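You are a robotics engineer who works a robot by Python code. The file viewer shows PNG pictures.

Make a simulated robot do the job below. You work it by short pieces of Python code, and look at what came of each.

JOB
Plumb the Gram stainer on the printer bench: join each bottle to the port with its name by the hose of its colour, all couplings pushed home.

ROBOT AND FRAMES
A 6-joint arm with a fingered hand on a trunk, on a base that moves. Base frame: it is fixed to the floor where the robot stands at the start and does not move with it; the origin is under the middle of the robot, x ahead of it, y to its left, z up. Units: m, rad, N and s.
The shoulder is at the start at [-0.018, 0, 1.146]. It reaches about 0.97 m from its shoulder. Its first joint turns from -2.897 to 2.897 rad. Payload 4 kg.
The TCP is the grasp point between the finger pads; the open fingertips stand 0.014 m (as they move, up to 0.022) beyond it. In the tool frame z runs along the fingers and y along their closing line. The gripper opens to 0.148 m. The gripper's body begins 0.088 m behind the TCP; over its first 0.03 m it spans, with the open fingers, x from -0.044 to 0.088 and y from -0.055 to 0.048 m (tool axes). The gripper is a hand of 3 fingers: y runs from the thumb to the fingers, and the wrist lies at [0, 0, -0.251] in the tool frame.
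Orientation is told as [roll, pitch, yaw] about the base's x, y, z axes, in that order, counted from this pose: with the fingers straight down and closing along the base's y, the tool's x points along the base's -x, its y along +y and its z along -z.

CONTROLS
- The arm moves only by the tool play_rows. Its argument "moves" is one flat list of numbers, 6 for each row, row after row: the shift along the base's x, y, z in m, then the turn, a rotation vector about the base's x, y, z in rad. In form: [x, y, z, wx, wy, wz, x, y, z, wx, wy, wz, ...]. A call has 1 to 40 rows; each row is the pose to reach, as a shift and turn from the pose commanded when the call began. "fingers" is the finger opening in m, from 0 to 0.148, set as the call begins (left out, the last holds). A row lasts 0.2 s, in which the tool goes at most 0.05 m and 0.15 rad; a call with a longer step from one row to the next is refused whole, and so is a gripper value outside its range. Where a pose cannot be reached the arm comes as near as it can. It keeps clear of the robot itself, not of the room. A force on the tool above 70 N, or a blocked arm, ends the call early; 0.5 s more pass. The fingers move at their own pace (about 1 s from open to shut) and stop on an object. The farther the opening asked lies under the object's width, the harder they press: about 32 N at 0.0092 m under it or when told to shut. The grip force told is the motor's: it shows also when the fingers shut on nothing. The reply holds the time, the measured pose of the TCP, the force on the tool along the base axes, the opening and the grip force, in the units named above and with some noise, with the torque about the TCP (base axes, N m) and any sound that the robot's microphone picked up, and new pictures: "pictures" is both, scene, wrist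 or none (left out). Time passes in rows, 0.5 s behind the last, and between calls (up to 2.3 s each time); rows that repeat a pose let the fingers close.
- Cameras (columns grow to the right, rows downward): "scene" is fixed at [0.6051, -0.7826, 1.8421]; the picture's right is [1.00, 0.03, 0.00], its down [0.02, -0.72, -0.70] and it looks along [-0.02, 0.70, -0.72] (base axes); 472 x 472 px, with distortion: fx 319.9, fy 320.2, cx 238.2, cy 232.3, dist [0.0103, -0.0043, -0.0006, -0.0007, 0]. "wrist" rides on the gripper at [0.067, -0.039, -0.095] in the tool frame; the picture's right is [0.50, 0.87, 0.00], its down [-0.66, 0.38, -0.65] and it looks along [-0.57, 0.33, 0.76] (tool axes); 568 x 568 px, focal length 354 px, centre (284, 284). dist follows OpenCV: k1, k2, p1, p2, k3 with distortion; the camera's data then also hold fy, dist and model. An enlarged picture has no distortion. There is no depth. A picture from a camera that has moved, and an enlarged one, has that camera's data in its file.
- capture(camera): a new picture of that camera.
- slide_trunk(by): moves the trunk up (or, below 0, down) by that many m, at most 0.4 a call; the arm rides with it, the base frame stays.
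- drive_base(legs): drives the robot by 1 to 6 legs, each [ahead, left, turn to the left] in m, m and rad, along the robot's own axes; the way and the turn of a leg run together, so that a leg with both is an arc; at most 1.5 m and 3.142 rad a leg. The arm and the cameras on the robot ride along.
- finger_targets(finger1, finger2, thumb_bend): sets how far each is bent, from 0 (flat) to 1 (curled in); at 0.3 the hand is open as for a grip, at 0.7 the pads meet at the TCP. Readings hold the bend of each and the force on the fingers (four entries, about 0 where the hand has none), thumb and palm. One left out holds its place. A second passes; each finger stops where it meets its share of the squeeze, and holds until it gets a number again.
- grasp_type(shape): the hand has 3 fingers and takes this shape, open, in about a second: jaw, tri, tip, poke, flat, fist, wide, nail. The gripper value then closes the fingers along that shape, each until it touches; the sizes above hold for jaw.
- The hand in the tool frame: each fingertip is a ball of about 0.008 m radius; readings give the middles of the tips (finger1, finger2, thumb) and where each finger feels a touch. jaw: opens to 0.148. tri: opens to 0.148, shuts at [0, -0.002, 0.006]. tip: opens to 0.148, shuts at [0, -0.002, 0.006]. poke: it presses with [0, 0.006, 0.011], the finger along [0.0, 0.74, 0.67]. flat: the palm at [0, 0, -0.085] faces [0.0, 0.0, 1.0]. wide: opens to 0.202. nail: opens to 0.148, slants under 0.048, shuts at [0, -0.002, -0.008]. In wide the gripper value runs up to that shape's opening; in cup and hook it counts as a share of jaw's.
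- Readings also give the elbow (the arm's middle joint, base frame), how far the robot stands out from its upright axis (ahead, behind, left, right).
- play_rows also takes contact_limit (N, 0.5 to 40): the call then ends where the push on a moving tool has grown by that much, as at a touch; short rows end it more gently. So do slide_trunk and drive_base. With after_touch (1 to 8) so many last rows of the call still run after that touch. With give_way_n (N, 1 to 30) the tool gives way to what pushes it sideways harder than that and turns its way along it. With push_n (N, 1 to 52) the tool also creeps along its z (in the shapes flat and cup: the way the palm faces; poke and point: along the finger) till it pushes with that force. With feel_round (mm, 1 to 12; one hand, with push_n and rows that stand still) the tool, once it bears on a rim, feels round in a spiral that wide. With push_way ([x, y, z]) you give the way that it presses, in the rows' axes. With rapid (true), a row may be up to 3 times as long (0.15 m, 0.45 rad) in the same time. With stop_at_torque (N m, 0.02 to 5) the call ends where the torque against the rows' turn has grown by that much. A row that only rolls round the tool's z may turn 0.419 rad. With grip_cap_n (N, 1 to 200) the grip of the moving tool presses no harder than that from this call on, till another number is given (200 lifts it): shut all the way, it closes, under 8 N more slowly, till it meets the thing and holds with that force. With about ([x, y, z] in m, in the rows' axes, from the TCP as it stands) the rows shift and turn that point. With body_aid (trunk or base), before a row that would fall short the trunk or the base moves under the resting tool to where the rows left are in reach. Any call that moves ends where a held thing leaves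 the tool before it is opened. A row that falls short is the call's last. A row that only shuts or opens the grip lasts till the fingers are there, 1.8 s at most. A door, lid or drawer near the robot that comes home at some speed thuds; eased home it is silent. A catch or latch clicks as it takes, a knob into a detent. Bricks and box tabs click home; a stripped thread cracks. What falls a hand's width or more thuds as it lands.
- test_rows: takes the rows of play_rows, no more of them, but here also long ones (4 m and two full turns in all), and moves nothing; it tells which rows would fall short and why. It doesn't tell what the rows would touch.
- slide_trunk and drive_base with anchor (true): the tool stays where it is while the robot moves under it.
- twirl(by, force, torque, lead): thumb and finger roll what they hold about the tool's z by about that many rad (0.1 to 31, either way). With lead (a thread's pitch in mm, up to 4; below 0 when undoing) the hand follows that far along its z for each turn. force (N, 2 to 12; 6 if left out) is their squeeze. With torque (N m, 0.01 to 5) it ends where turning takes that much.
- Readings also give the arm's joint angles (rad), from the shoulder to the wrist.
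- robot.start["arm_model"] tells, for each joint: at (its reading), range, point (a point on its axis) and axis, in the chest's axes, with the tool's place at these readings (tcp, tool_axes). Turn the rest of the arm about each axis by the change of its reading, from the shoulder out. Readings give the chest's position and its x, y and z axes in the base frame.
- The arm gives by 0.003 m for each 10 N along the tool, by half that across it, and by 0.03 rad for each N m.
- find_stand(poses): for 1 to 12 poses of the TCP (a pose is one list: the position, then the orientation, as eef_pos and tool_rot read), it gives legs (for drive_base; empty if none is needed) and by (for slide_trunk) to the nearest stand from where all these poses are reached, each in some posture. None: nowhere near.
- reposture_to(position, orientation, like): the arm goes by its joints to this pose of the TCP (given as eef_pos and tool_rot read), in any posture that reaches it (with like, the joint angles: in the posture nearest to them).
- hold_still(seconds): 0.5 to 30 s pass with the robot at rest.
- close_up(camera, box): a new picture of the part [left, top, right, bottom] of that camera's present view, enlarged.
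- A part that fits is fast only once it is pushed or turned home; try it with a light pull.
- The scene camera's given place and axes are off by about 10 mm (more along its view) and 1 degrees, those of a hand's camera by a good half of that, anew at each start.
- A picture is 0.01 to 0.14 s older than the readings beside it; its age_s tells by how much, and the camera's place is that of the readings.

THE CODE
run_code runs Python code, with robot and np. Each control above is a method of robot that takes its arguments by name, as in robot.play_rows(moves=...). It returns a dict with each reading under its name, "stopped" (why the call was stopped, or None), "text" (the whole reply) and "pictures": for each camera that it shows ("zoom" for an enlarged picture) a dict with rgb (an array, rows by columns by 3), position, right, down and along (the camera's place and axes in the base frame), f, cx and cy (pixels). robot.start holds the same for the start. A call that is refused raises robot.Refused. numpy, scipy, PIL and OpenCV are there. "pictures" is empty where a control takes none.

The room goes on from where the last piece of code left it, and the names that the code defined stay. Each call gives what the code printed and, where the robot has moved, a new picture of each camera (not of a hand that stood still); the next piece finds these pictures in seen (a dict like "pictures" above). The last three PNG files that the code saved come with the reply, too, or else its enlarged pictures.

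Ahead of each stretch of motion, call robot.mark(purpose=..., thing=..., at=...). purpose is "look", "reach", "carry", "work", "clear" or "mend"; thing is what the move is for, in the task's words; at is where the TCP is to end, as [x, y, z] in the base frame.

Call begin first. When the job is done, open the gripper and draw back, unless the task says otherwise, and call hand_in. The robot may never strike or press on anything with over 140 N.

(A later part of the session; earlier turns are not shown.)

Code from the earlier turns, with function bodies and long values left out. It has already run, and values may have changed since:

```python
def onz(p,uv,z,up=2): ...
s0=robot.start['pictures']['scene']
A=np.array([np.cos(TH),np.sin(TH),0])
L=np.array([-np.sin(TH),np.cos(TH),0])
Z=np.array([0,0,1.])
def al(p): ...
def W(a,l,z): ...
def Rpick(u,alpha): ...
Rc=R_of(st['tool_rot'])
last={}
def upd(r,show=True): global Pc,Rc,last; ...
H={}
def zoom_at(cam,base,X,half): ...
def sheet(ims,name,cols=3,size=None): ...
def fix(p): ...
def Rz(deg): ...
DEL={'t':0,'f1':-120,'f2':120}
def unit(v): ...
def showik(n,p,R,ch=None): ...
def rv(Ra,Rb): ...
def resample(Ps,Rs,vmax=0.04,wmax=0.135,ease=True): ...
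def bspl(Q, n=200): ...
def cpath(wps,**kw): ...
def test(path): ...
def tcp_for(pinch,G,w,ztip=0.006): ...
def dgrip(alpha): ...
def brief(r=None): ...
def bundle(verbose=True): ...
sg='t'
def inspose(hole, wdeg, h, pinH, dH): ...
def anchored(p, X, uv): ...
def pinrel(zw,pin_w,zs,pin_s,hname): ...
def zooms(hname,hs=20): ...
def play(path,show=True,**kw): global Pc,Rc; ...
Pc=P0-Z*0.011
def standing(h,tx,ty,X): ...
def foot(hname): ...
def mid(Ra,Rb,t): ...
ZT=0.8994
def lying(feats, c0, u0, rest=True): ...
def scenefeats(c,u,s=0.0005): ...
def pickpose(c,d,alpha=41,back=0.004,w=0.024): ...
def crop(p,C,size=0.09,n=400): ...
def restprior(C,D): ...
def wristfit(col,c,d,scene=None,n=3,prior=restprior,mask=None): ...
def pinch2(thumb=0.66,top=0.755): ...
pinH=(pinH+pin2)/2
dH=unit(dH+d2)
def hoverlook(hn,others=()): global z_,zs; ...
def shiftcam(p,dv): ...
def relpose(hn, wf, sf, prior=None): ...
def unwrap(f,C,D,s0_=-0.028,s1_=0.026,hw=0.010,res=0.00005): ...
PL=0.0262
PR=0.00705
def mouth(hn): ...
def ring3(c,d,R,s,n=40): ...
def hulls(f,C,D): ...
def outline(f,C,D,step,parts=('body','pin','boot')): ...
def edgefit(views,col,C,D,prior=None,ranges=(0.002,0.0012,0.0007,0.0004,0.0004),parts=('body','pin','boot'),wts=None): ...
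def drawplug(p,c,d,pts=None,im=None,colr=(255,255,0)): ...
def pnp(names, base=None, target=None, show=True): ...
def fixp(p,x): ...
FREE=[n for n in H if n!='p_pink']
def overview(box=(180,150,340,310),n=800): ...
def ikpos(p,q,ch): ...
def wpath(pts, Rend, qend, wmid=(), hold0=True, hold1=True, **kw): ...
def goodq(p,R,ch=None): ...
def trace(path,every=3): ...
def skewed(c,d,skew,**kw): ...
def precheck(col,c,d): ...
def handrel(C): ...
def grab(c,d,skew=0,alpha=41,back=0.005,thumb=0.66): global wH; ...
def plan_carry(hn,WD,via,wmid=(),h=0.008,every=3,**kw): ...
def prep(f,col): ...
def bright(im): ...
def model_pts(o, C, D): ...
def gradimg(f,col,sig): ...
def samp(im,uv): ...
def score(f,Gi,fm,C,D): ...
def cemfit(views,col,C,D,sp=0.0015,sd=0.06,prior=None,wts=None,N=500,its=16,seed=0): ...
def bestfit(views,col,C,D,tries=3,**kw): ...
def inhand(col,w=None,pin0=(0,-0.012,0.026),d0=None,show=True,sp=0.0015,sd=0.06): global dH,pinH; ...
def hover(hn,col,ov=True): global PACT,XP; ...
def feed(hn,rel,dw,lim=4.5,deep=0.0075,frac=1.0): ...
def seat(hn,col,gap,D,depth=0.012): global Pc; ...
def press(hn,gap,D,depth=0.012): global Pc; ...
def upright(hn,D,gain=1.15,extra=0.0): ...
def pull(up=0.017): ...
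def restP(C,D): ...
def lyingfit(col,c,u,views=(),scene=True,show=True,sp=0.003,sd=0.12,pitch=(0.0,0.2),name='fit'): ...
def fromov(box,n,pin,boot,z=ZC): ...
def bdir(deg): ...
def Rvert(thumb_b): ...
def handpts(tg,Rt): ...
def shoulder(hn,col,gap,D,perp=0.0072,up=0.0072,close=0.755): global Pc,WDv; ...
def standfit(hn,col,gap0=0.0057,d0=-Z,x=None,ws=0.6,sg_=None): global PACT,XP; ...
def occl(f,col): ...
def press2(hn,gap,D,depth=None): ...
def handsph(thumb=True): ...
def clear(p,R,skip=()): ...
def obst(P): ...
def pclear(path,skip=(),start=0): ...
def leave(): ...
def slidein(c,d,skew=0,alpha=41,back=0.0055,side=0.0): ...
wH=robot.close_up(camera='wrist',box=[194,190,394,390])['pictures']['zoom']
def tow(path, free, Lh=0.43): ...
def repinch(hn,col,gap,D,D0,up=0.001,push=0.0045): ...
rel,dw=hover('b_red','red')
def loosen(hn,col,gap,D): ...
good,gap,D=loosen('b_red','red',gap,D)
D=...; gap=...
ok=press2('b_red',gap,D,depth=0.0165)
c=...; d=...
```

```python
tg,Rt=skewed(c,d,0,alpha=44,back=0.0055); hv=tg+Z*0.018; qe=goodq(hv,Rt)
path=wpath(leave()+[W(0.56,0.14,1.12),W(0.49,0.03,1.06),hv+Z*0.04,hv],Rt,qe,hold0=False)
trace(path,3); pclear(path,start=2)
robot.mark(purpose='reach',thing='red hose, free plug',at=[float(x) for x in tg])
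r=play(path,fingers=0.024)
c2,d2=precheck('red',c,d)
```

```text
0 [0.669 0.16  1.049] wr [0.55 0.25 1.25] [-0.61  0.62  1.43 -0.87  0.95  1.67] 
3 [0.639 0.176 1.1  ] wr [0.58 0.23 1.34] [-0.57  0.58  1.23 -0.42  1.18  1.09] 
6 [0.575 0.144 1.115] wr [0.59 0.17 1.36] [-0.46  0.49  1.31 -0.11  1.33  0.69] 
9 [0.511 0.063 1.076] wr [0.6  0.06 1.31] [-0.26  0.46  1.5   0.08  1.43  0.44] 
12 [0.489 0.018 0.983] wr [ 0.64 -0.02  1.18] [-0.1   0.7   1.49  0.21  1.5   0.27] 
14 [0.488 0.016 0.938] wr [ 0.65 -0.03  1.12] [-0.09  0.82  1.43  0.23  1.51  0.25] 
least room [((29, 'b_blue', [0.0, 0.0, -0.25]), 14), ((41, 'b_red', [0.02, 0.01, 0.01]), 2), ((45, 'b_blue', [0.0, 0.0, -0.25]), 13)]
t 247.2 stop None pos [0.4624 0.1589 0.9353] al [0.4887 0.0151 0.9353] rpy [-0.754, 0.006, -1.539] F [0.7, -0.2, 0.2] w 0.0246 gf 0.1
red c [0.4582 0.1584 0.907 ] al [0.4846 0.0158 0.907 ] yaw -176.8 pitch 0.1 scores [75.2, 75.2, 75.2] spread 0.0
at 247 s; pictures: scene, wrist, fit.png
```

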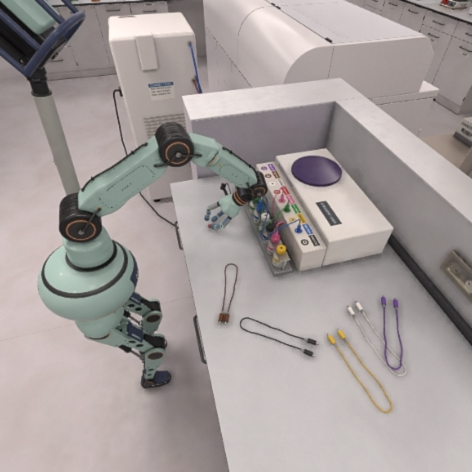

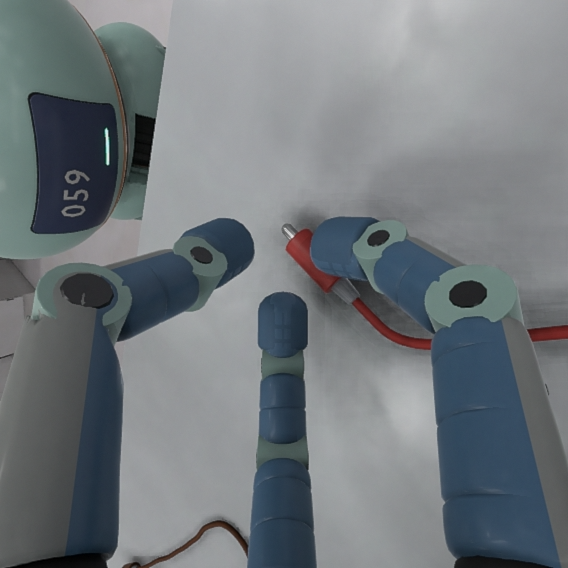

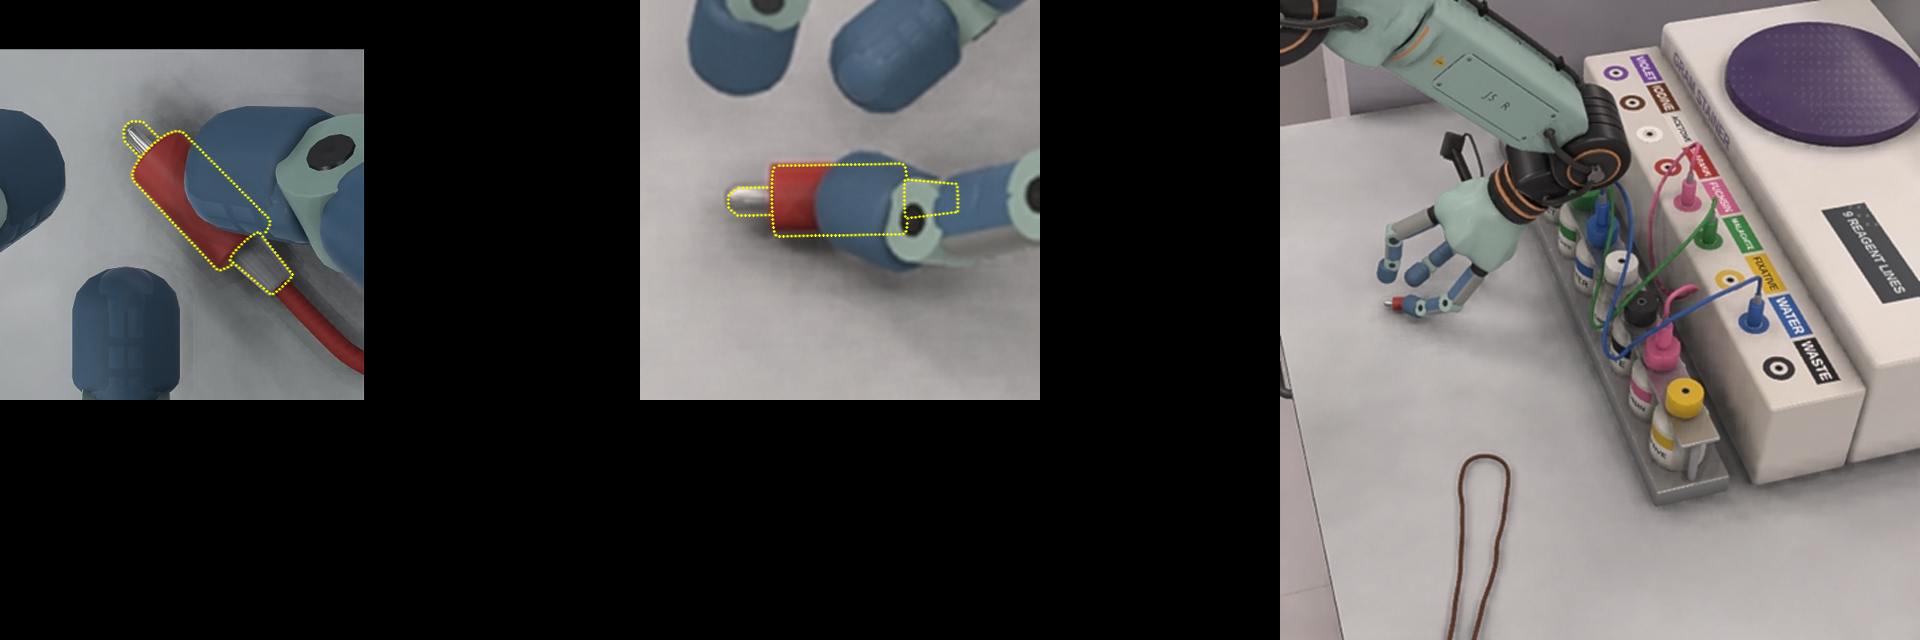

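```python
c,d=c2,d2
ok=grab(c,d,0,46,back=0.0055,thumb=0.672); print(ok)
def plan_carry(hn,WD,via,wmid=(),h=0.009,every=3,side=None,**kw):
    tg,Rt=inspose(H[hn],WD,h,pinH,dH); qe=goodq(tg,Rt); print('goal',np.round(qe[[0,1,3,4,5,6]],2))
    end=[tg+Z*0.045,tg] if side is None else [tg+side+Z*0.06,tg+side+Z*0.02,tg+side+Z*0.001,tg+side*0.8,tg]
    path=[(Pc+Z*0.004,Rc)]+wpath([Pc+Z*0.06]+list(via)+end,Rt,qe,wmid=wmid,**kw)
    if side is not None:   # finer rows for the sideways end
        k=max(i for i,(p,R) in enumerate(path) if p[2]>tg[2]+0.045); p0,R0=path[k]
        B=bspl([p0,tg+side+Z*0.025,tg+side+Z*0.002,tg+side*0.85,tg],40); Rs=[mid(R0,Rt,min(1,t*3)) for t in np.linspace(0,1,len(B))]
        tail=resample(B,Rs,vmax=0.016,ease=False); path=path[:k+1]+tail
    trace(path,every); return tg,Rt,path
if ok:
    im=inhand('red',w=wH,d0=dgrip(46),show=False); sheet([im],'hand',1,420)
    tg,Rt,path=plan_carry('p_red',-32,[W(0.54,0.04,1.17),W(0.66,0.06,1.33),W(0.775,0.045,1.31),W(0.765,0.045,1.18)],side=L*0.014+A*0.003)
    test(path); pclear(path); print([np.round((p-tg)*1000).tolist() for p,R in path[-7:]])
```

```text
cmd-cam [-1.2  0.8  0.8] cmd-eef [-0.6  0.4  2.6]
down by [ -0.3   0.1 -18. ]
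t 248.5 stop None pos [0.4629 0.16   0.9214] al [0.4895 0.016  0.9214] rpy [-0.761, -0.003, -1.516] F [0.9, -0.3, 0.8] w 0.0246 gf 0.0
 ff [0.1, 0.7, 0.0, 0.0, 0.1, 0.0]
step 1 [4.6, 5.2] [0.011, -0.0127]
t 250.3 stop None pos [0.4628 0.1601 0.9212] al [0.4894 0.0161 0.9212] rpy [-0.759, 0.0, -1.516] F [-0.2, 0.1, 0.7] w 0.0045 gf 6.2
 bend [0.68, 0.66, 0.67] ff [6.1, 6.5, 0.0, 0.1, 0.1, 0.1] tq [-0.02, 0.01, 0.0] 
 tips(grip) [[0.0111, 0.0029, 0.0074], [-0.0123, 0.0034, 0.0097], [0.0011, -0.0129, 0.0063]]
 touch(grip) [[0.0058, 0.0036, 0.0096], [-0.0073, 0.0051, 0.0098], None]
  ['mean force: [-0.16, -0.15, 0.06]']
True
in hand: pin [ 0.     -0.0134  0.0286] d [ 0.0293 -0.7285  0.6845] alpha 46.8 scores [46.4, 46.4, 46.4] spread 0.0
goal [-0.39  0.64  1.45 -1.13  0.77  1.7 ]
0 [0.488 0.016 0.925] wr [ 0.66 -0.03  1.11] [-0.09  0.86  1.41  0.22  1.51  0.23] 
3 [0.5   0.021 1.017] wr [ 0.64 -0.02  1.22] [-0.11  0.62  1.49  0.2   1.49  0.25] 
6 [0.532 0.035 1.129] wr [0.6  0.   1.37] [-0.16  0.39  1.44  0.16  1.47  0.29] 
9 [0.587 0.048 1.231] wr [0.58 0.02 1.48] [-0.2   0.3   1.26  0.1   1.44  0.36] 
12 [0.669 0.056 1.312] wr [0.59 0.03 1.55] [-0.23  0.36  0.96 -0.    1.38  0.48] 
15 [0.767 0.046 1.281] wr [0.65 0.06 1.5 ] [-0.26  0.58  0.74 -0.23  1.26  0.73] 
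18 [0.763 0.047 1.164] wr [0.65 0.12 1.38] [-0.34  0.62  1.02 -0.53  1.09  1.06] 
21 [0.759 0.05  1.098] wr [0.63 0.15 1.29] [-0.39  0.63  1.26 -0.82  0.9   1.38] 
24 [0.759 0.05  1.058] wr [0.61 0.15 1.23] [-0.41  0.65  1.41 -1.11  0.8   1.69] 
25 [0.756 0.037 1.057] wr [0.6  0.14 1.23] [-0.39  0.64  1.45 -1.13  0.77  1.7 ] 
26 rows: every row is in reach
least room [((12, 'machine', [0.0, -0.03, 0.0]), 25), ((13, 'b_blue', [0.0, 0.0, -0.25]), 0), ((13, 'machine', [0.0, -0.03, -0.0]), 24)]
[[0.0, 14.0, 69.0], [-0.0, 14.0, 55.0], [-1.0, 14.0, 42.0], [-1.0, 14.0, 28.0], [-1.0, 14.0, 15.0], [-1.0, 13.0, 1.0], [0.0, 0.0, 0.0]]
at 250 s; pictures: scene, wrist, fit.png, hand.png
```

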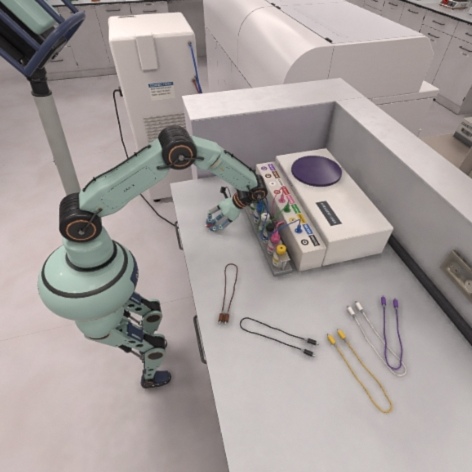

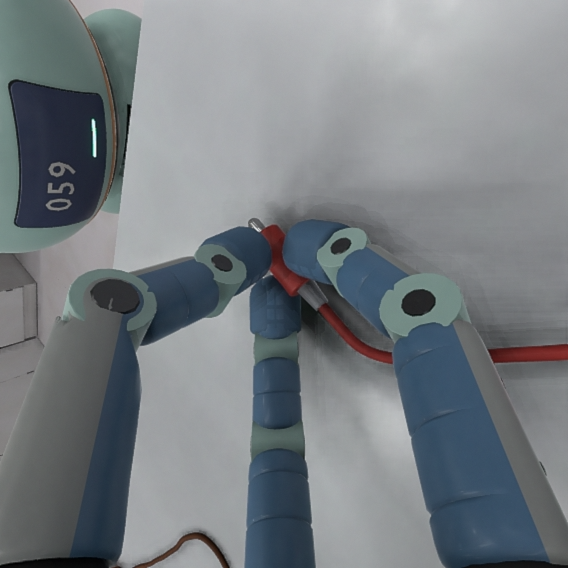

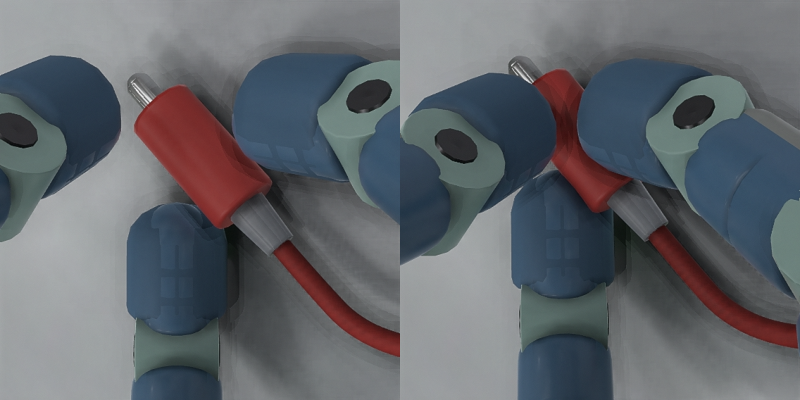

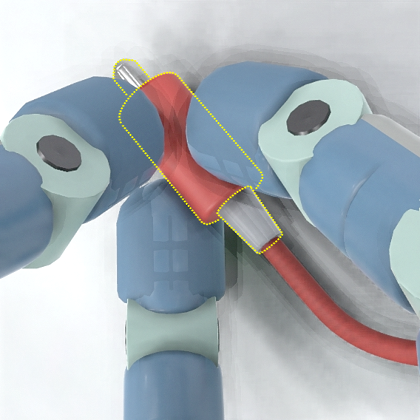

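```python
robot.mark(purpose='carry',thing='red hose plug to the SAFRANIN port',at=[float(x) for x in tg])
k=max(i for i,(p,R) in enumerate(path) if p[2]>tg[2]+0.05)+1
r=play(path[:k]); rest=path[k:]
sheet([overview((215,130,315,230),900)],'a',1)
```

```text
t 255.0 stop None pos [0.7108 0.271  1.1091] al [0.7591 0.0487 1.1091] rpy [0.664, -0.051, -1.843] F [0.2, -0.2, -0.6] w 0.0044 gf 6.1
at 255 s; pictures: scene, wrist, a.png
```

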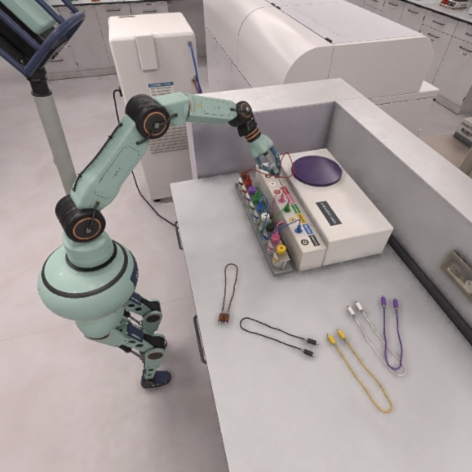

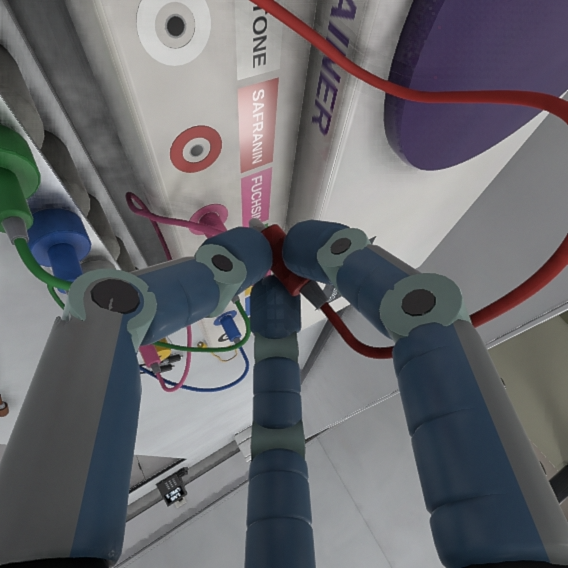

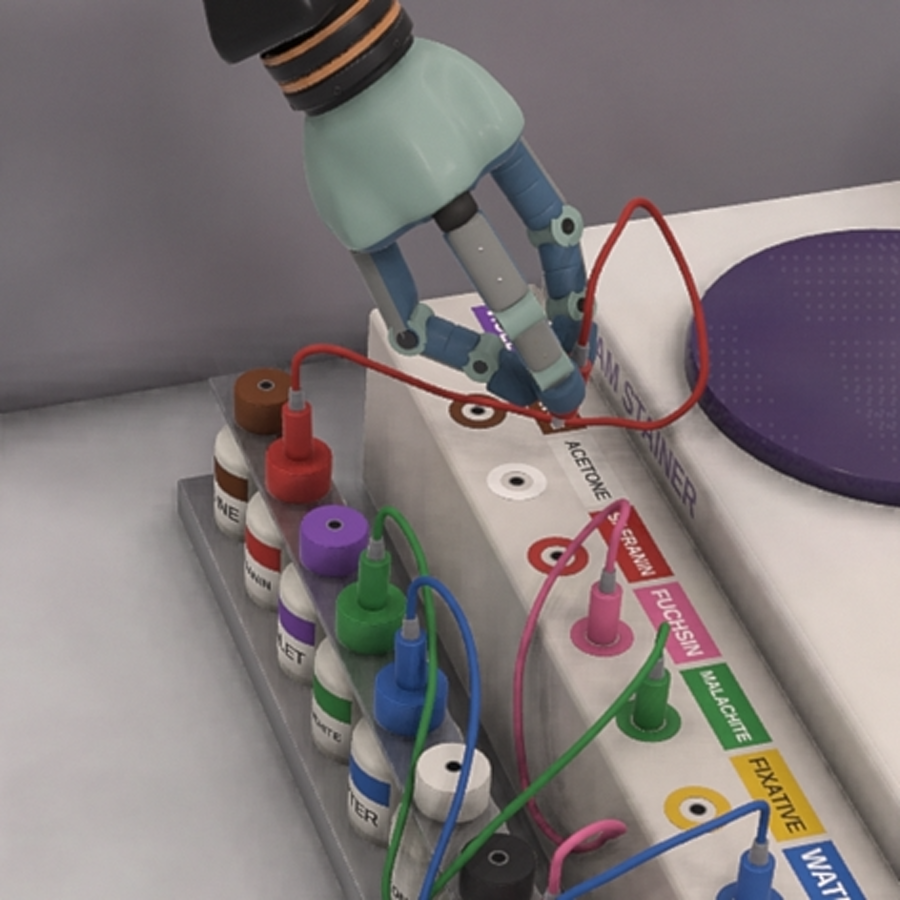

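```python
r=play(cpath([(tg+Z*0.025+L*0.004,Rt),(tg,Rt)],vmax=0.022))
OTHER=['green','blue']
rel,dw=hover('p_red','red')
```

```text
t 256.1 stop None pos [0.7104 0.2591 1.0558] al [0.7552 0.0374 1.0558] rpy [0.816, -0.024, -1.83] F [0.1, -0.2, 0.0] w 0.0044 gf 6.3
in hand: pin [ 0.0001 -0.013   0.0293] d [ 0.046  -0.7401  0.671 ] alpha 47.8 scores [49.4, 49.4, 49.4] spread 0.1
pnp [('p_white', 17, [-1.0, 0.6]), ('p_red', 19, [-1.0, 1.4]), ('p_yellow', 18, [-1.6, 3.0])] shift [ 0.1 -0.2  0.8] res 1.0
pin-hole mm [ 1.6 -0.9 10.6] lean [ 0.7 -1.4] actual-cmd [ 0.8 -1.  -0.9]
at 256 s; pictures: scene, wrist, fit.png
```

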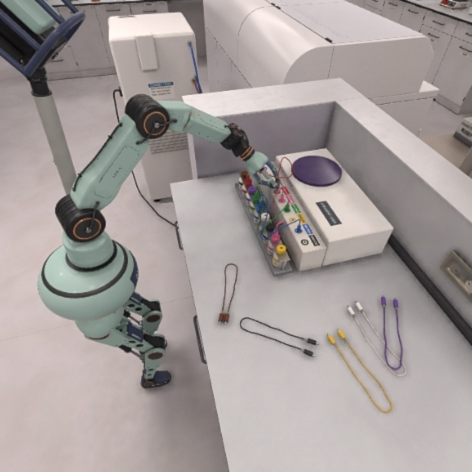

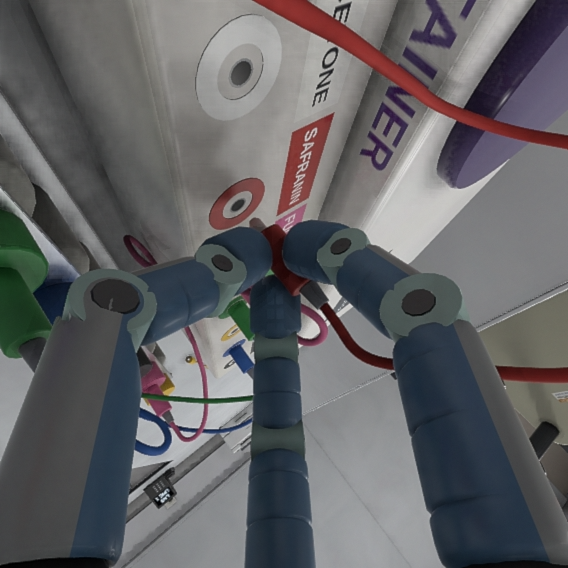

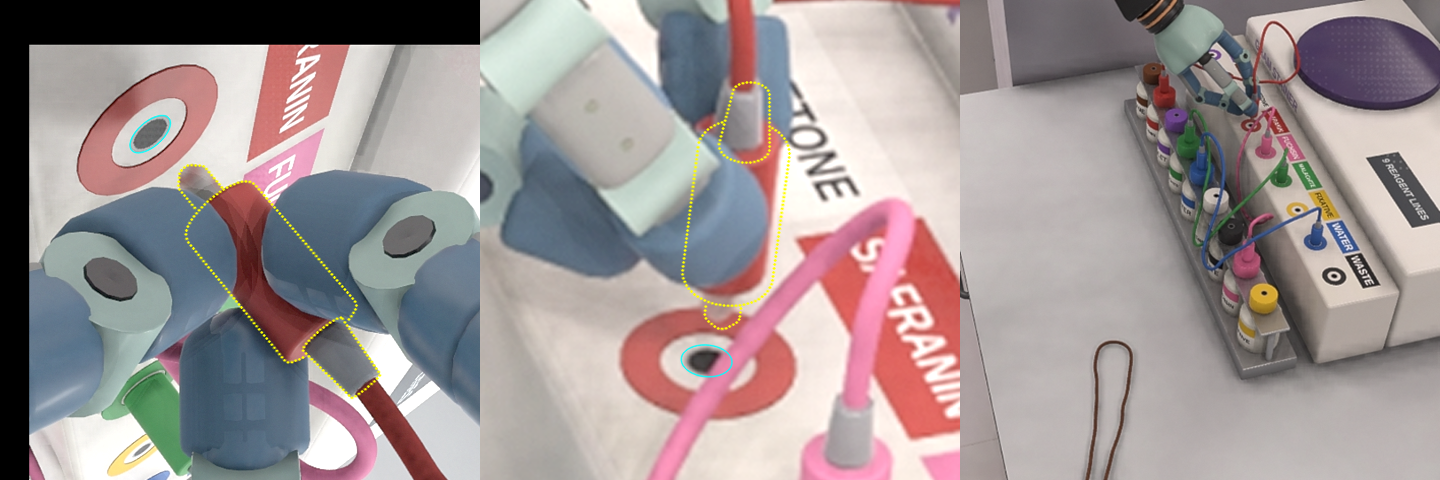

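```python
rel[0]-=0.0003
robot.mark(purpose='work',thing='red hose plug into the SAFRANIN port',at=[float(x) for x in Pc-rel-Z*0.002])
base=feed('p_red',rel,dw,frac=0.7,lim=5.0,deep=0.0115)
gap,D=standfit('p_red','red')
if last['stopped'] and gap<0.0063 and np.linalg.norm(D[:2])<0.13:
    good,gap,D=loosen('p_red','red',gap,D)
    if good: gap,D=shoulder('p_red','red',gap,D)
```

```text
fed: ball centre 1.2 mm below the mouth F [0.5, -0.4, -1.2] ff [0.0, 0.1, 0.0, 0.1, 0.0, 0.0] stop True None
pnp [('p_white', 22, [0.0, -1.1]), ('p_yellow', 16, [1.0, -3.9])] shift [ 0.5  0.7 -0.5] res 0.8
gap 7.2 mm lean deg (x,y) [ 1.7 -1.1] axis off [ 1.5 -0.1 -0. ] scores [26.3, 26.3] actual-cmd [ 0.  -1.2 -0.3]
at 258 s; pictures: scene, wrist, fit.png
```

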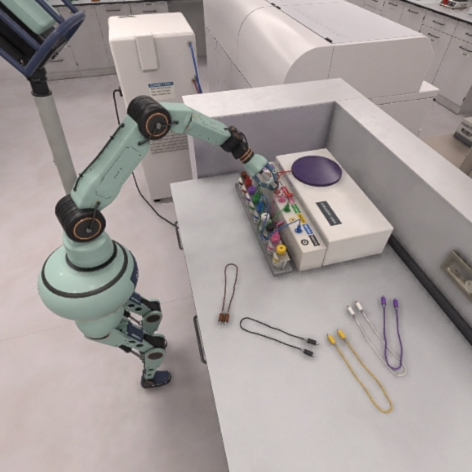

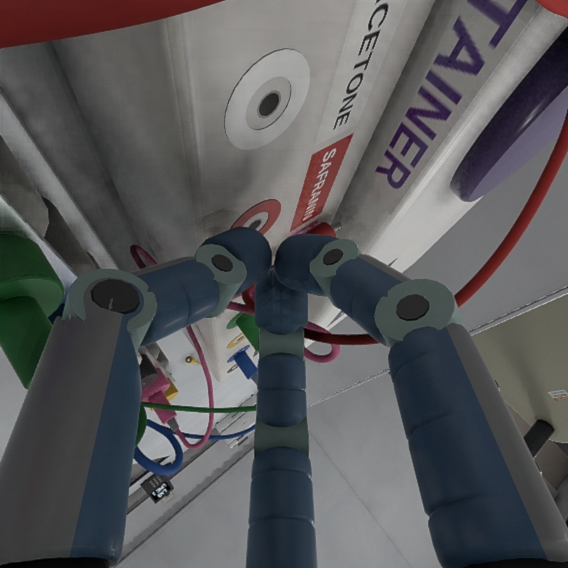

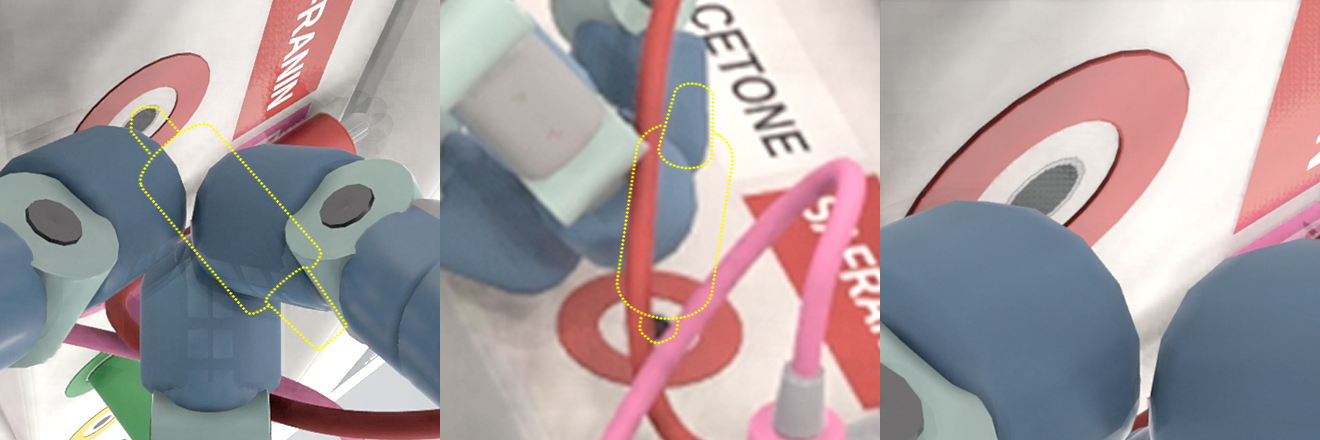

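```python
print(last['text'][:600])
sheet([overview((240,140,320,220),960)],'a',1)
z=robot.close_up(camera='wrist',box=[200,180,400,380])['pictures']['zoom']; sheet([bright(z['rgb'])],'b',1,800)
```

```text
clock: 257.7
eef_pos: [0.7114, 0.2603, 1.0446]
tool_rot: [0.829, -0.039, -1.83]
force: [0.5, -0.4, -1.2]
torque: [-0.01, 0.02, -0.01]
width: 0.0015
gripper_force: 0.0
shape: fingers
bend: [0.71, 0.7, 0.67]
finger forces: [0.0, 0.1, 0.0, 0.1, 0.0, 0.0]
fingertips: [[0.0052, 0.0024, 0.0058], [-0.0062, 0.0024, 0.0069], [0.0011, -0.0129, 0.0063]]
joint angles: [-0.4, 0.658, 0.0, 1.457, -1.169, 0.773, 1.749]
elbow: [0.3096, 0.1163, 1.3919]
joints allow a turn about the tool's z of: [1.222, -4.712]
trunk travel left (down, up): [-0.293, 0.024]
robot x, y, heading: [0.0957, -0.0537, 0.298]
stands out
at 258 s; pictures: a.png, b.png
```

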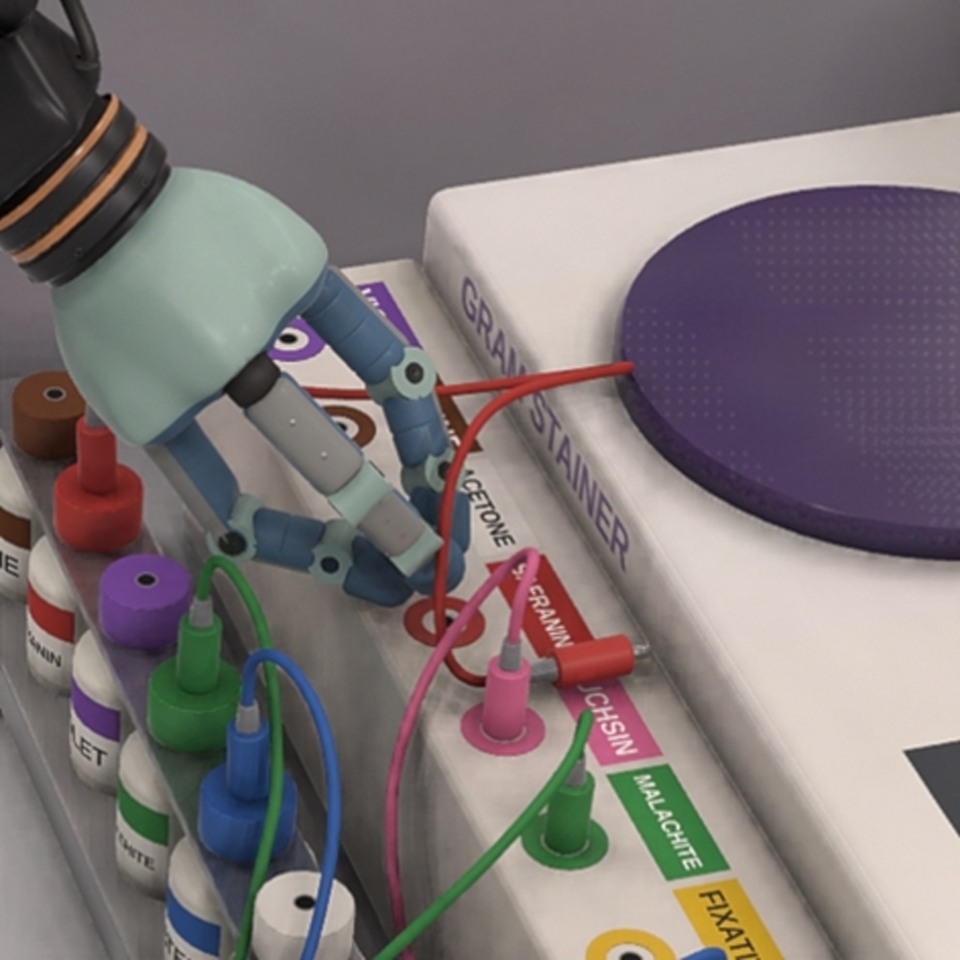

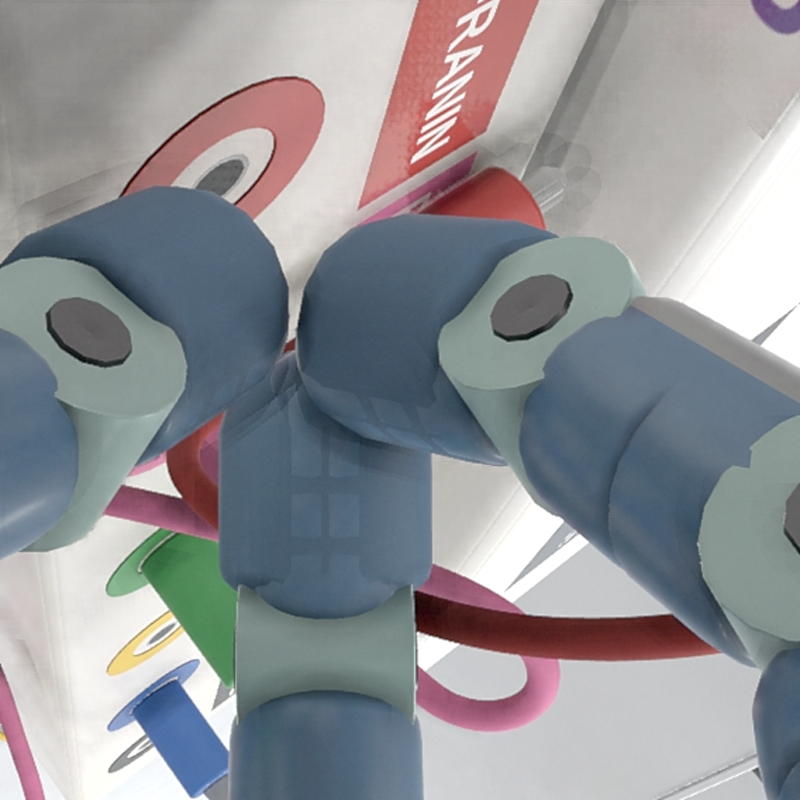

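```python
print(last['stopped'])
ZL=1.0155
def restP(C,D): 
    z0=np.where(C[:,2]>0.97,ZL,ZT)
    return 0.5*((C[:,2]-np.abs(D[:,2])*(PL/2-0.001)-PR*np.sqrt(1-D[:,2]**2)-z0)/0.001)**2
box=(240,140,320,220); fs=fix(s0)
c0,u=fromov(box,960,(650,652),(528,674),z=ZL+0.007); OTHER=[]
z_=robot.close_up(camera='wrist',box=[230,170,390,330])['pictures']['zoom']
c,d=lyingfit('red',c0,u,pitch=(0.0,0.08))
for n,uv in [('foot1',(425,268)),('foot2',(800,915))]: print(n,al(onz(fs,(240+uv[0]/12,140+uv[1]/12),ZL,1)))
for z in (1.04,1.05,1.06): print('top edge',z,[np.round(al(onz(fs,(240+uv[0]/12,140+uv[1]/12),z,1)),3).tolist() for uv in ((432,200),(870,915))])
```

```text
stopped in row 6: the held thing left the tool; the commanded pose is now the measured one
red c [0.7684 0.2263 1.0232] al [ 0.801  -0.0111  1.0232] yaw 20.2 pitch 3.6 scores [39.1, 39.1, 39.1] spread 0.0
foot1 [0.8316 0.2324 1.0155]
foot2 [ 0.823  -0.1355  1.0155]
top edge 1.04 [[0.835, 0.24, 1.04], [0.829, -0.164, 1.04]]
top edge 1.05 [[0.829, 0.225, 1.05], [0.823, -0.174, 1.05]]
top edge 1.06 [[0.823, 0.211, 1.06], [0.817, -0.183, 1.06]]
at 258 s; pictures: fit.png
```

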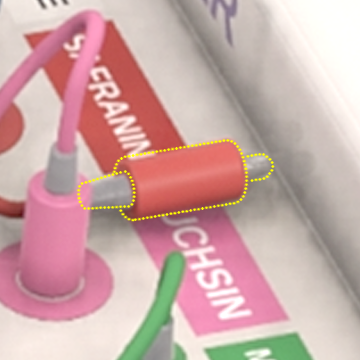

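```python
obst0=obst
def obst(P):
    out=obst0(P); P=np.atleast_2d(P); Q=np.c_[P@A,P@L,P[:,2]]
    out['step']=np.linalg.norm(np.maximum(np.maximum(np.array((0.825,-0.291,0.8))-Q,Q-np.array((1.1,0.25,1.048))),0),axis=1); return out
def pickpose(c,d,alpha=41,back=0.004,w=0.024):
    u=unit([d[0],d[1],0]); pitch=np.degrees(np.arcsin(-d[2])); z0=ZL if c[2]>0.97 else ZT
    G=Rpick(u,max(41,alpha+pitch))
    p=c-d*(PL/2-back); p=np.array([p[0],p[1],max(z0+0.0093,p[2]-0.001)])
    return tcp_for(p,G,w),G@Rz(DEL[sg])
d=unit([d[0],d[1],0])
for alpha in (41,44):
  for sk in (-6,0,6):
    tg,Rt=skewed(c,d,sk,alpha=alpha,back=0.0055); print(alpha,sk,clear(tg,Rt,skip=('machine',))); showik('',tg,Rt)
```

```text
41 -6 [(2, 'p_pink', [0.03, 0.02, -0.01]), (2, 'step', [0.0, -0.02, 0.01]), (13, 'p_green', [0.05, 0.03, -0.03])]
 [([-0.15, 0.59, 1.62, -1.71, 0.16, -1.31], True), ([-0.15, 0.59, 1.62, 1.43, -0.16, 1.83], True)]
41 0 [(2, 'step', [0.0, -0.02, 0.01]), (6, 'p_pink', [0.03, 0.02, -0.01]), (6, 'p_green', [0.06, 0.03, -0.04])]
 [([-0.11, 0.59, 1.63, -2.19, 0.06, -0.92], True), ([-0.11, 0.59, 1.63, 0.94, -0.06, 2.22], True)]
41 6 [(-2, 'p_green', [0.06, 0.03, -0.04]), (3, 'step', [0.0, -0.02, 0.01]), (9, 'p_pink', [0.03, 0.02, -0.0])]
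 [([-0.08, 0.59, 1.62, 2.06, 0.07, 1.02], True), ([-0.08, 0.59, 1.62, -1.08, -0.07, -2.12], True)]
44 -6 [(1, 'step', [0.0, -0.02, 0.01]), (3, 'p_pink', [0.03, 0.02, -0.01]), (13, 'p_green', [0.05, 0.03, -0.03])]
 [([-0.15, 0.6, 1.57, -1.14, 0.16, -1.89], True), ([-0.15, 0.6, 1.57, 2.0, -0.16, 1.26], True)]
44 0 [(1, 'step', [0.0, -0.02, 0.01]), (6, 'p_green', [0.06, 0.03, -0.04]), (6, 'p_pink', [0.03, 0.02, -0.01])]
 [([-0.11, 0.59, 1.58, -0.69, 0.07, -2.43], True), ([-0.11, 0.59, 1.58, 2.46, -0.07, 0.71], True)]
44 6 [(-2, 'p_green', [0.06, 0.03, -0.04]), (2, 'step', [0.0, -0.02, 0.01]), (9, 'p_pink', [0.03, 0.02, -0.0])]
 [([-0.08, 0.59, 1.58, 0.76, 0.08, 2.32], True), ([-0.08, 0.59, 1.58, -2.39, -0.08, -0.82], True)]
at 258 s; pictures: none, as the robot has not moved
```

```python
tg,Rt=skewed(c,d,-4,alpha=45,back=0.005); hv=tg+Z*0.022; qe=goodq(hv,Rt); print(np.round(qe,2))
G=Rc@Rz(-DEL[sg]); WDv=unit([-G[0,2],-G[1,2],0])
path=wpath([Pc+Z*0.025+WDv*0.022,Pc+Z*0.10+WDv*0.05,W(0.71,0.03,1.17),W(0.76,-0.005,1.16),hv+Z*0.05,hv],Rt,qe,hold0=True)
trace(path,3); test(path); pclear(path,start=1,skip=())
```

```text
[-0.13  0.57  0.    1.55 -0.69  0.18 -2.37]
0 [0.747 0.045 1.06 ] wr [0.59 0.14 1.23] [-0.41  0.61  1.49 -1.16  0.77  1.72] 
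3 [0.723 0.061 1.121] wr [0.55 0.14 1.29] [-0.43  0.45  1.6  -1.11  0.71  1.28] 
6 [0.715 0.057 1.147] wr [0.54 0.12 1.32] [-0.41  0.37  1.64 -1.06  0.64  0.82] 
9 [0.712 0.046 1.159] wr [0.54 0.09 1.33] [-0.37  0.32  1.67 -1.    0.57  0.35] 
12 [0.715 0.035 1.164] wr [0.54 0.07 1.34] [-0.33  0.3   1.69 -0.95  0.5  -0.12] 
15 [0.722 0.024 1.166] wr [0.54 0.05 1.34] [-0.29  0.29  1.69 -0.9   0.44 -0.58] 
18 [0.735 0.013 1.165] wr [0.55 0.03 1.34] [-0.24  0.3   1.68 -0.84  0.37 -1.05] 
21 [0.753 0.001 1.158] wr [0.57 0.02 1.33] [-0.2   0.34  1.65 -0.79  0.3  -1.52] 
24 [ 0.775 -0.008  1.138] wr [ 0.59 -0.    1.3 ] [-0.16  0.4   1.61 -0.73  0.23 -1.98] 
27 [ 0.795 -0.011  1.072] wr [ 0.62 -0.01  1.25] [-0.13  0.54  1.55 -0.69  0.18 -2.36] 
28 [ 0.796 -0.012  1.058] wr [ 0.62 -0.01  1.24] [-0.13  0.57  1.55 -0.69  0.18 -2.37] 
29 rows: would fall short: row 26, 27, 28, 29 (row 26: joint 6 at its end (1 is at the shoulder); short by 0.003 m and 0.75 rad; another posture of the arm reaches the last pose; with body_aid the robot looks for a place from which the rows are in reach)
least room [((3, 'p_pink', [0.03, 0.02, -0.01]), 28), ((8, 'p_pink', [0.03, 0.02, -0.0]), 27), ((29, 'b_green', [0.0, -0.05, -0.02]), 1)]
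at 258 s; pictures: scene, wrist
```

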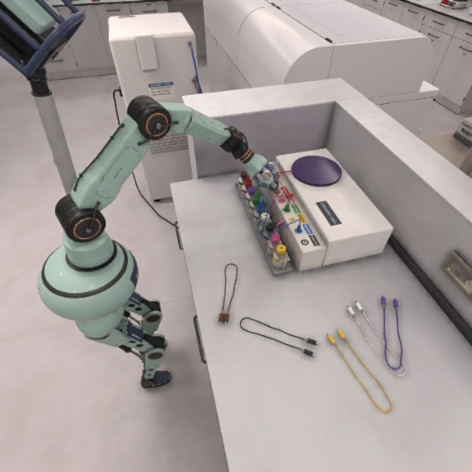

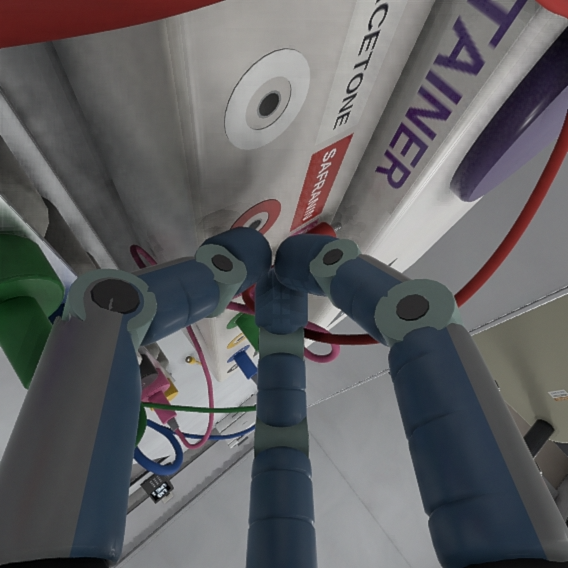

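```python
am=robot.start['arm_model']
print(am if not isinstance(am,dict) else {k:(v if k!='joints' else [(j['range'],j['axis'],j['point']) for j in v]) for k,v in am.items()})
for alpha,sk in ((45,-7),(48,-4),(48,-7),(42,-7)):
    tg,Rt=skewed(c,d,sk,alpha=alpha,back=0.005); hv=tg+Z*0.022; qe=goodq(hv,Rt); print(alpha,sk,np.round(qe,2),np.round(goodq(tg,Rt),2))
    path=wpath([Pc+Z*0.025+WDv*0.022,Pc+Z*0.10+WDv*0.05,W(0.71,0.03,1.17),W(0.76,-0.005,1.16),hv+Z*0.05,hv],Rt,qe,hold0=True); test(path+[(tg,Rt)])
```

```text
{'at': [1.19852, -0.24696, 0.0, 1.89839, 0.10367, 1.45054, -2.78031], 'range': [[-2.86234, 2.86234], [-1.46608, 2.05949], [0.0, 0.0], [0.03491, 2.56563], [-2.86234, 2.86234], [-2.00713, 2.00713], [-3.00197, 3.00197]], 'point': [[0.03, 0.0, -0.1675], [0.03, 0.0, 0.0], [0.02, 0.0256, 0.1089], [0.0101, 0.0509, 0.3723], [0.0513, -0.0546, 0.4013], [0.1365, -0.2728, 0.3824], [0.1442, -0.2728, 0.3129]], 'axis': [[0.0, 0.0, -1.0], [0.9315, 0.3637, 0.0], [0.0, 0.0, 0.0], [0.9315, 0.3637, 0.0], [0.3625, -0.9285, -0.0804], [0.9296, 0.354, 0.1031], [0.1102, 0.0, -0.9939]], 'slides': [False, False, False, False, False, False, False], 'tcp': [0.1641, -0.2728, 0.1333], 'tool_axes': [[-0.9939, -0.0005, -0.1102], [-0.0005, 1.0, -0.0001], [0.1102, 0.0, -0.9939]]}
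45 -7 [-0.15  0.57  0.    1.54 -0.84  0.22 -2.17] [-0.15  0.6   0.    1.55 -1.01  0.19 -2.  ]
29 rows: would fall short: row 25, 26, 27, 28, 29 (row 25: joint 6 at its end (1 is at the shoulder); short by 0.003 m and 0.908 rad; another posture of the arm reaches the last pose; with body_aid the robot looks for a place from which the rows are in reach)
48 -4 [-0.13  0.58  0.    1.5  -0.44  0.25 -2.62] [-0.13  0.61  0.    1.51 -0.52  0.21 -2.53]
30 rows: would fall short: row 25, 26, 27, 28, 29, 30 (row 25: joint 6 at its end (1 is at the shoulder); short by 0.002 m and 0.89 rad; another posture of the arm reaches the last pose; with body_aid the robot looks for a place from which the rows are in reach)
48 -7 [-0.15  0.58  0.    1.49 -0.57  0.28 -2.44] [-0.15  0.61  0.    1.51 -0.67  0.24 -2.34]
29 rows: would fall short: row 25, 26, 27, 28, 29 (row 25: joint 6 at its end (1 is at the shoulder); short by 0.003 m and 0.855 rad; another posture of the arm reaches the last pose; with body_aid the robot looks for a place from which the rows are in reach)
42 -7 [-0.15  0.56  0.    1.59 -1.26  0.18 -1.75] [-0.15  0.59  0.    1.6  -1.51  0.17 -1.5 ]
29 rows: would fall short: row 25, 26, 27, 28, 29 (row 25: joint 6 at its end (1 is at the shoulder); short by 0.003 m and 0.96 rad; another posture of the arm reaches the last pose; with body_aid the robot looks for a place from which the rows are in reach)
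at 258 s; pictures: scene, wrist
```

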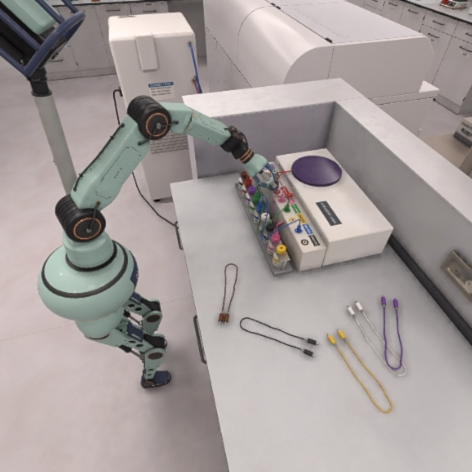

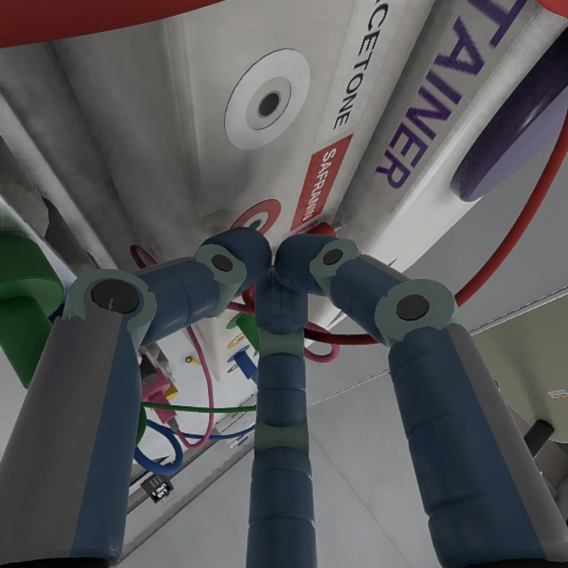

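```python
def torows(path):
    out=[]; prev=np.zeros(3)
    for p,R in path:
        v=rv(R,Rc); n=np.linalg.norm(v)
        if n>1e-6:
            alt=v/n*(n-2*np.pi)
            if np.linalg.norm(alt-prev)<np.linalg.norm(v-prev): v=alt
        prev=v; out+=[float(x) for x in np.r_[p-Pc,v]]
    return out
tg,Rt=skewed(c,d,-4,alpha=45,back=0.005); hv=tg+Z*0.022; qe=goodq(hv,Rt)
path=wpath([Pc+Z*0.025+WDv*0.022,Pc+Z*0.10+WDv*0.05,W(0.71,0.03,1.17),W(0.76,-0.005,1.16),hv+Z*0.05,hv],Rt,qe,hold0=True)
t=test(path+[(tg,Rt)])
if 'every row' in t:
    robot.mark(purpose='mend',thing='red hose plug: pick it up from the ledge',at=[float(x) for x in tg])
    k=max(i for i,(p,R) in enumerate(path) if p[2]>1.135)+1
    r=play(path[:k],fingers=0.024); rest=path[k:]; print(last['joint angles'])
    sheet([overview((240,120,340,220),960)],'a',1)
```

```text
30 rows: every row is in reach
t 263.4 stop None pos [0.7427 0.2221 1.1389] al [ 0.7752 -0.0075  1.1389] rpy [-0.823, -0.241, 1.611] F [0.0, -1.1, 0.7] w 0.0248 gf 0.1
[-0.162, 0.405, 0.0, 1.609, -0.744, 0.239, -1.969]
at 263 s; pictures: scene, wrist, a.png
```

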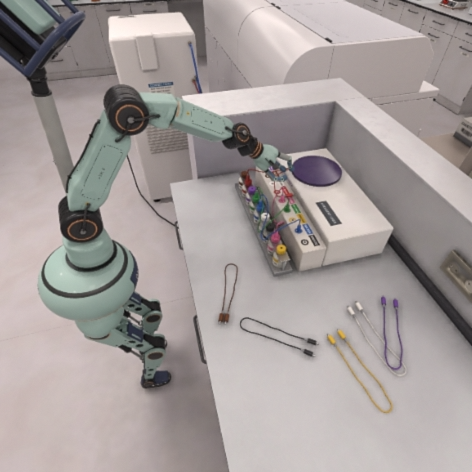

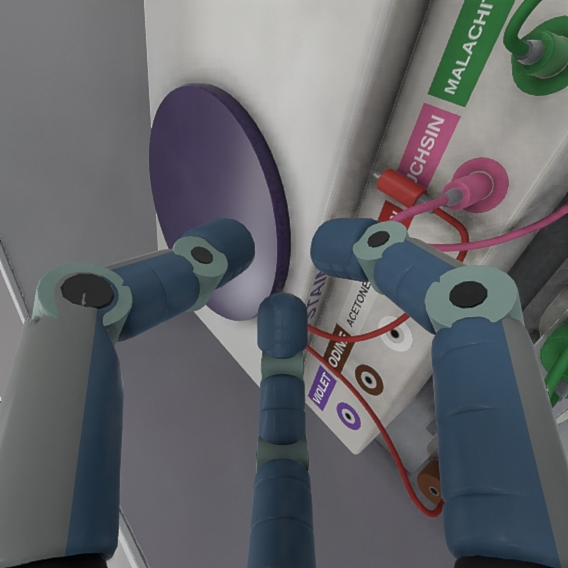

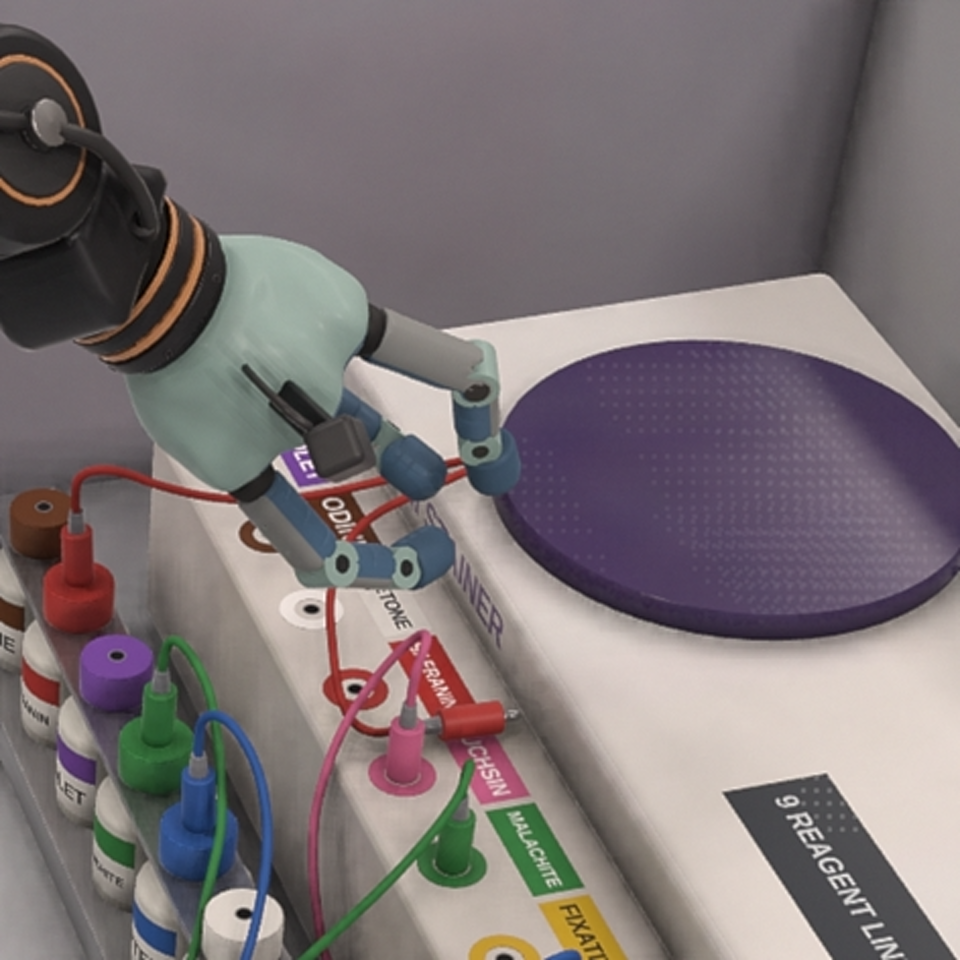

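```python
w=robot.capture(camera='wrist')['pictures']['wrist']
XP=pnp([n for n in FREE if n[0]=='p'])
z_=zoom_at('wrist',fix(w),c,55); OTHER=[]
c,d=lyingfit('red',c,d,[z_],pitch=(0.0,0.08))
for sk in (-6,-3,0):
    tg,Rt=skewed(c,unit([d[0],d[1],0]),sk,alpha=45,back=0.005); print(sk,clear(tg,Rt,skip=('machine',)),np.round(goodq(tg,Rt),2))
```

```text
pnp [('p_brown', 26, [-0.0, 0.7]), ('p_white', 23, [0.1, 0.7])] shift [-0.1 -0.3 -0.3] res 0.4
red c [0.7683 0.2278 1.0221] al [ 0.8013 -0.0096  1.0221] yaw 13.6 pitch -0.6 scores [80.0, 80.0, 80.0] spread 0.0
-6 [(-3, 'p_pink', [0.03, 0.02, -0.01]), (1, 'step', [0.0, -0.02, 0.01]), (21, 'p_green', [0.05, 0.03, -0.03])] [-0.18  0.61  0.    1.53 -1.11  0.29 -1.81]
-3 [(-2, 'p_pink', [0.03, 0.02, -0.01]), (1, 'step', [0.0, -0.02, 0.01]), (18, 'p_green', [0.05, 0.03, -0.03])] [-0.17  0.61  0.    1.54 -1.07  0.24 -1.89]
0 [(0, 'p_pink', [0.03, 0.02, -0.01]), (1, 'step', [0.0, -0.02, 0.01]), (15, 'p_green', [0.05, 0.03, -0.03])] [-0.15  0.6   0.    1.55 -1.    0.19 -2.01]
at 263 s; pictures: fit.png
```

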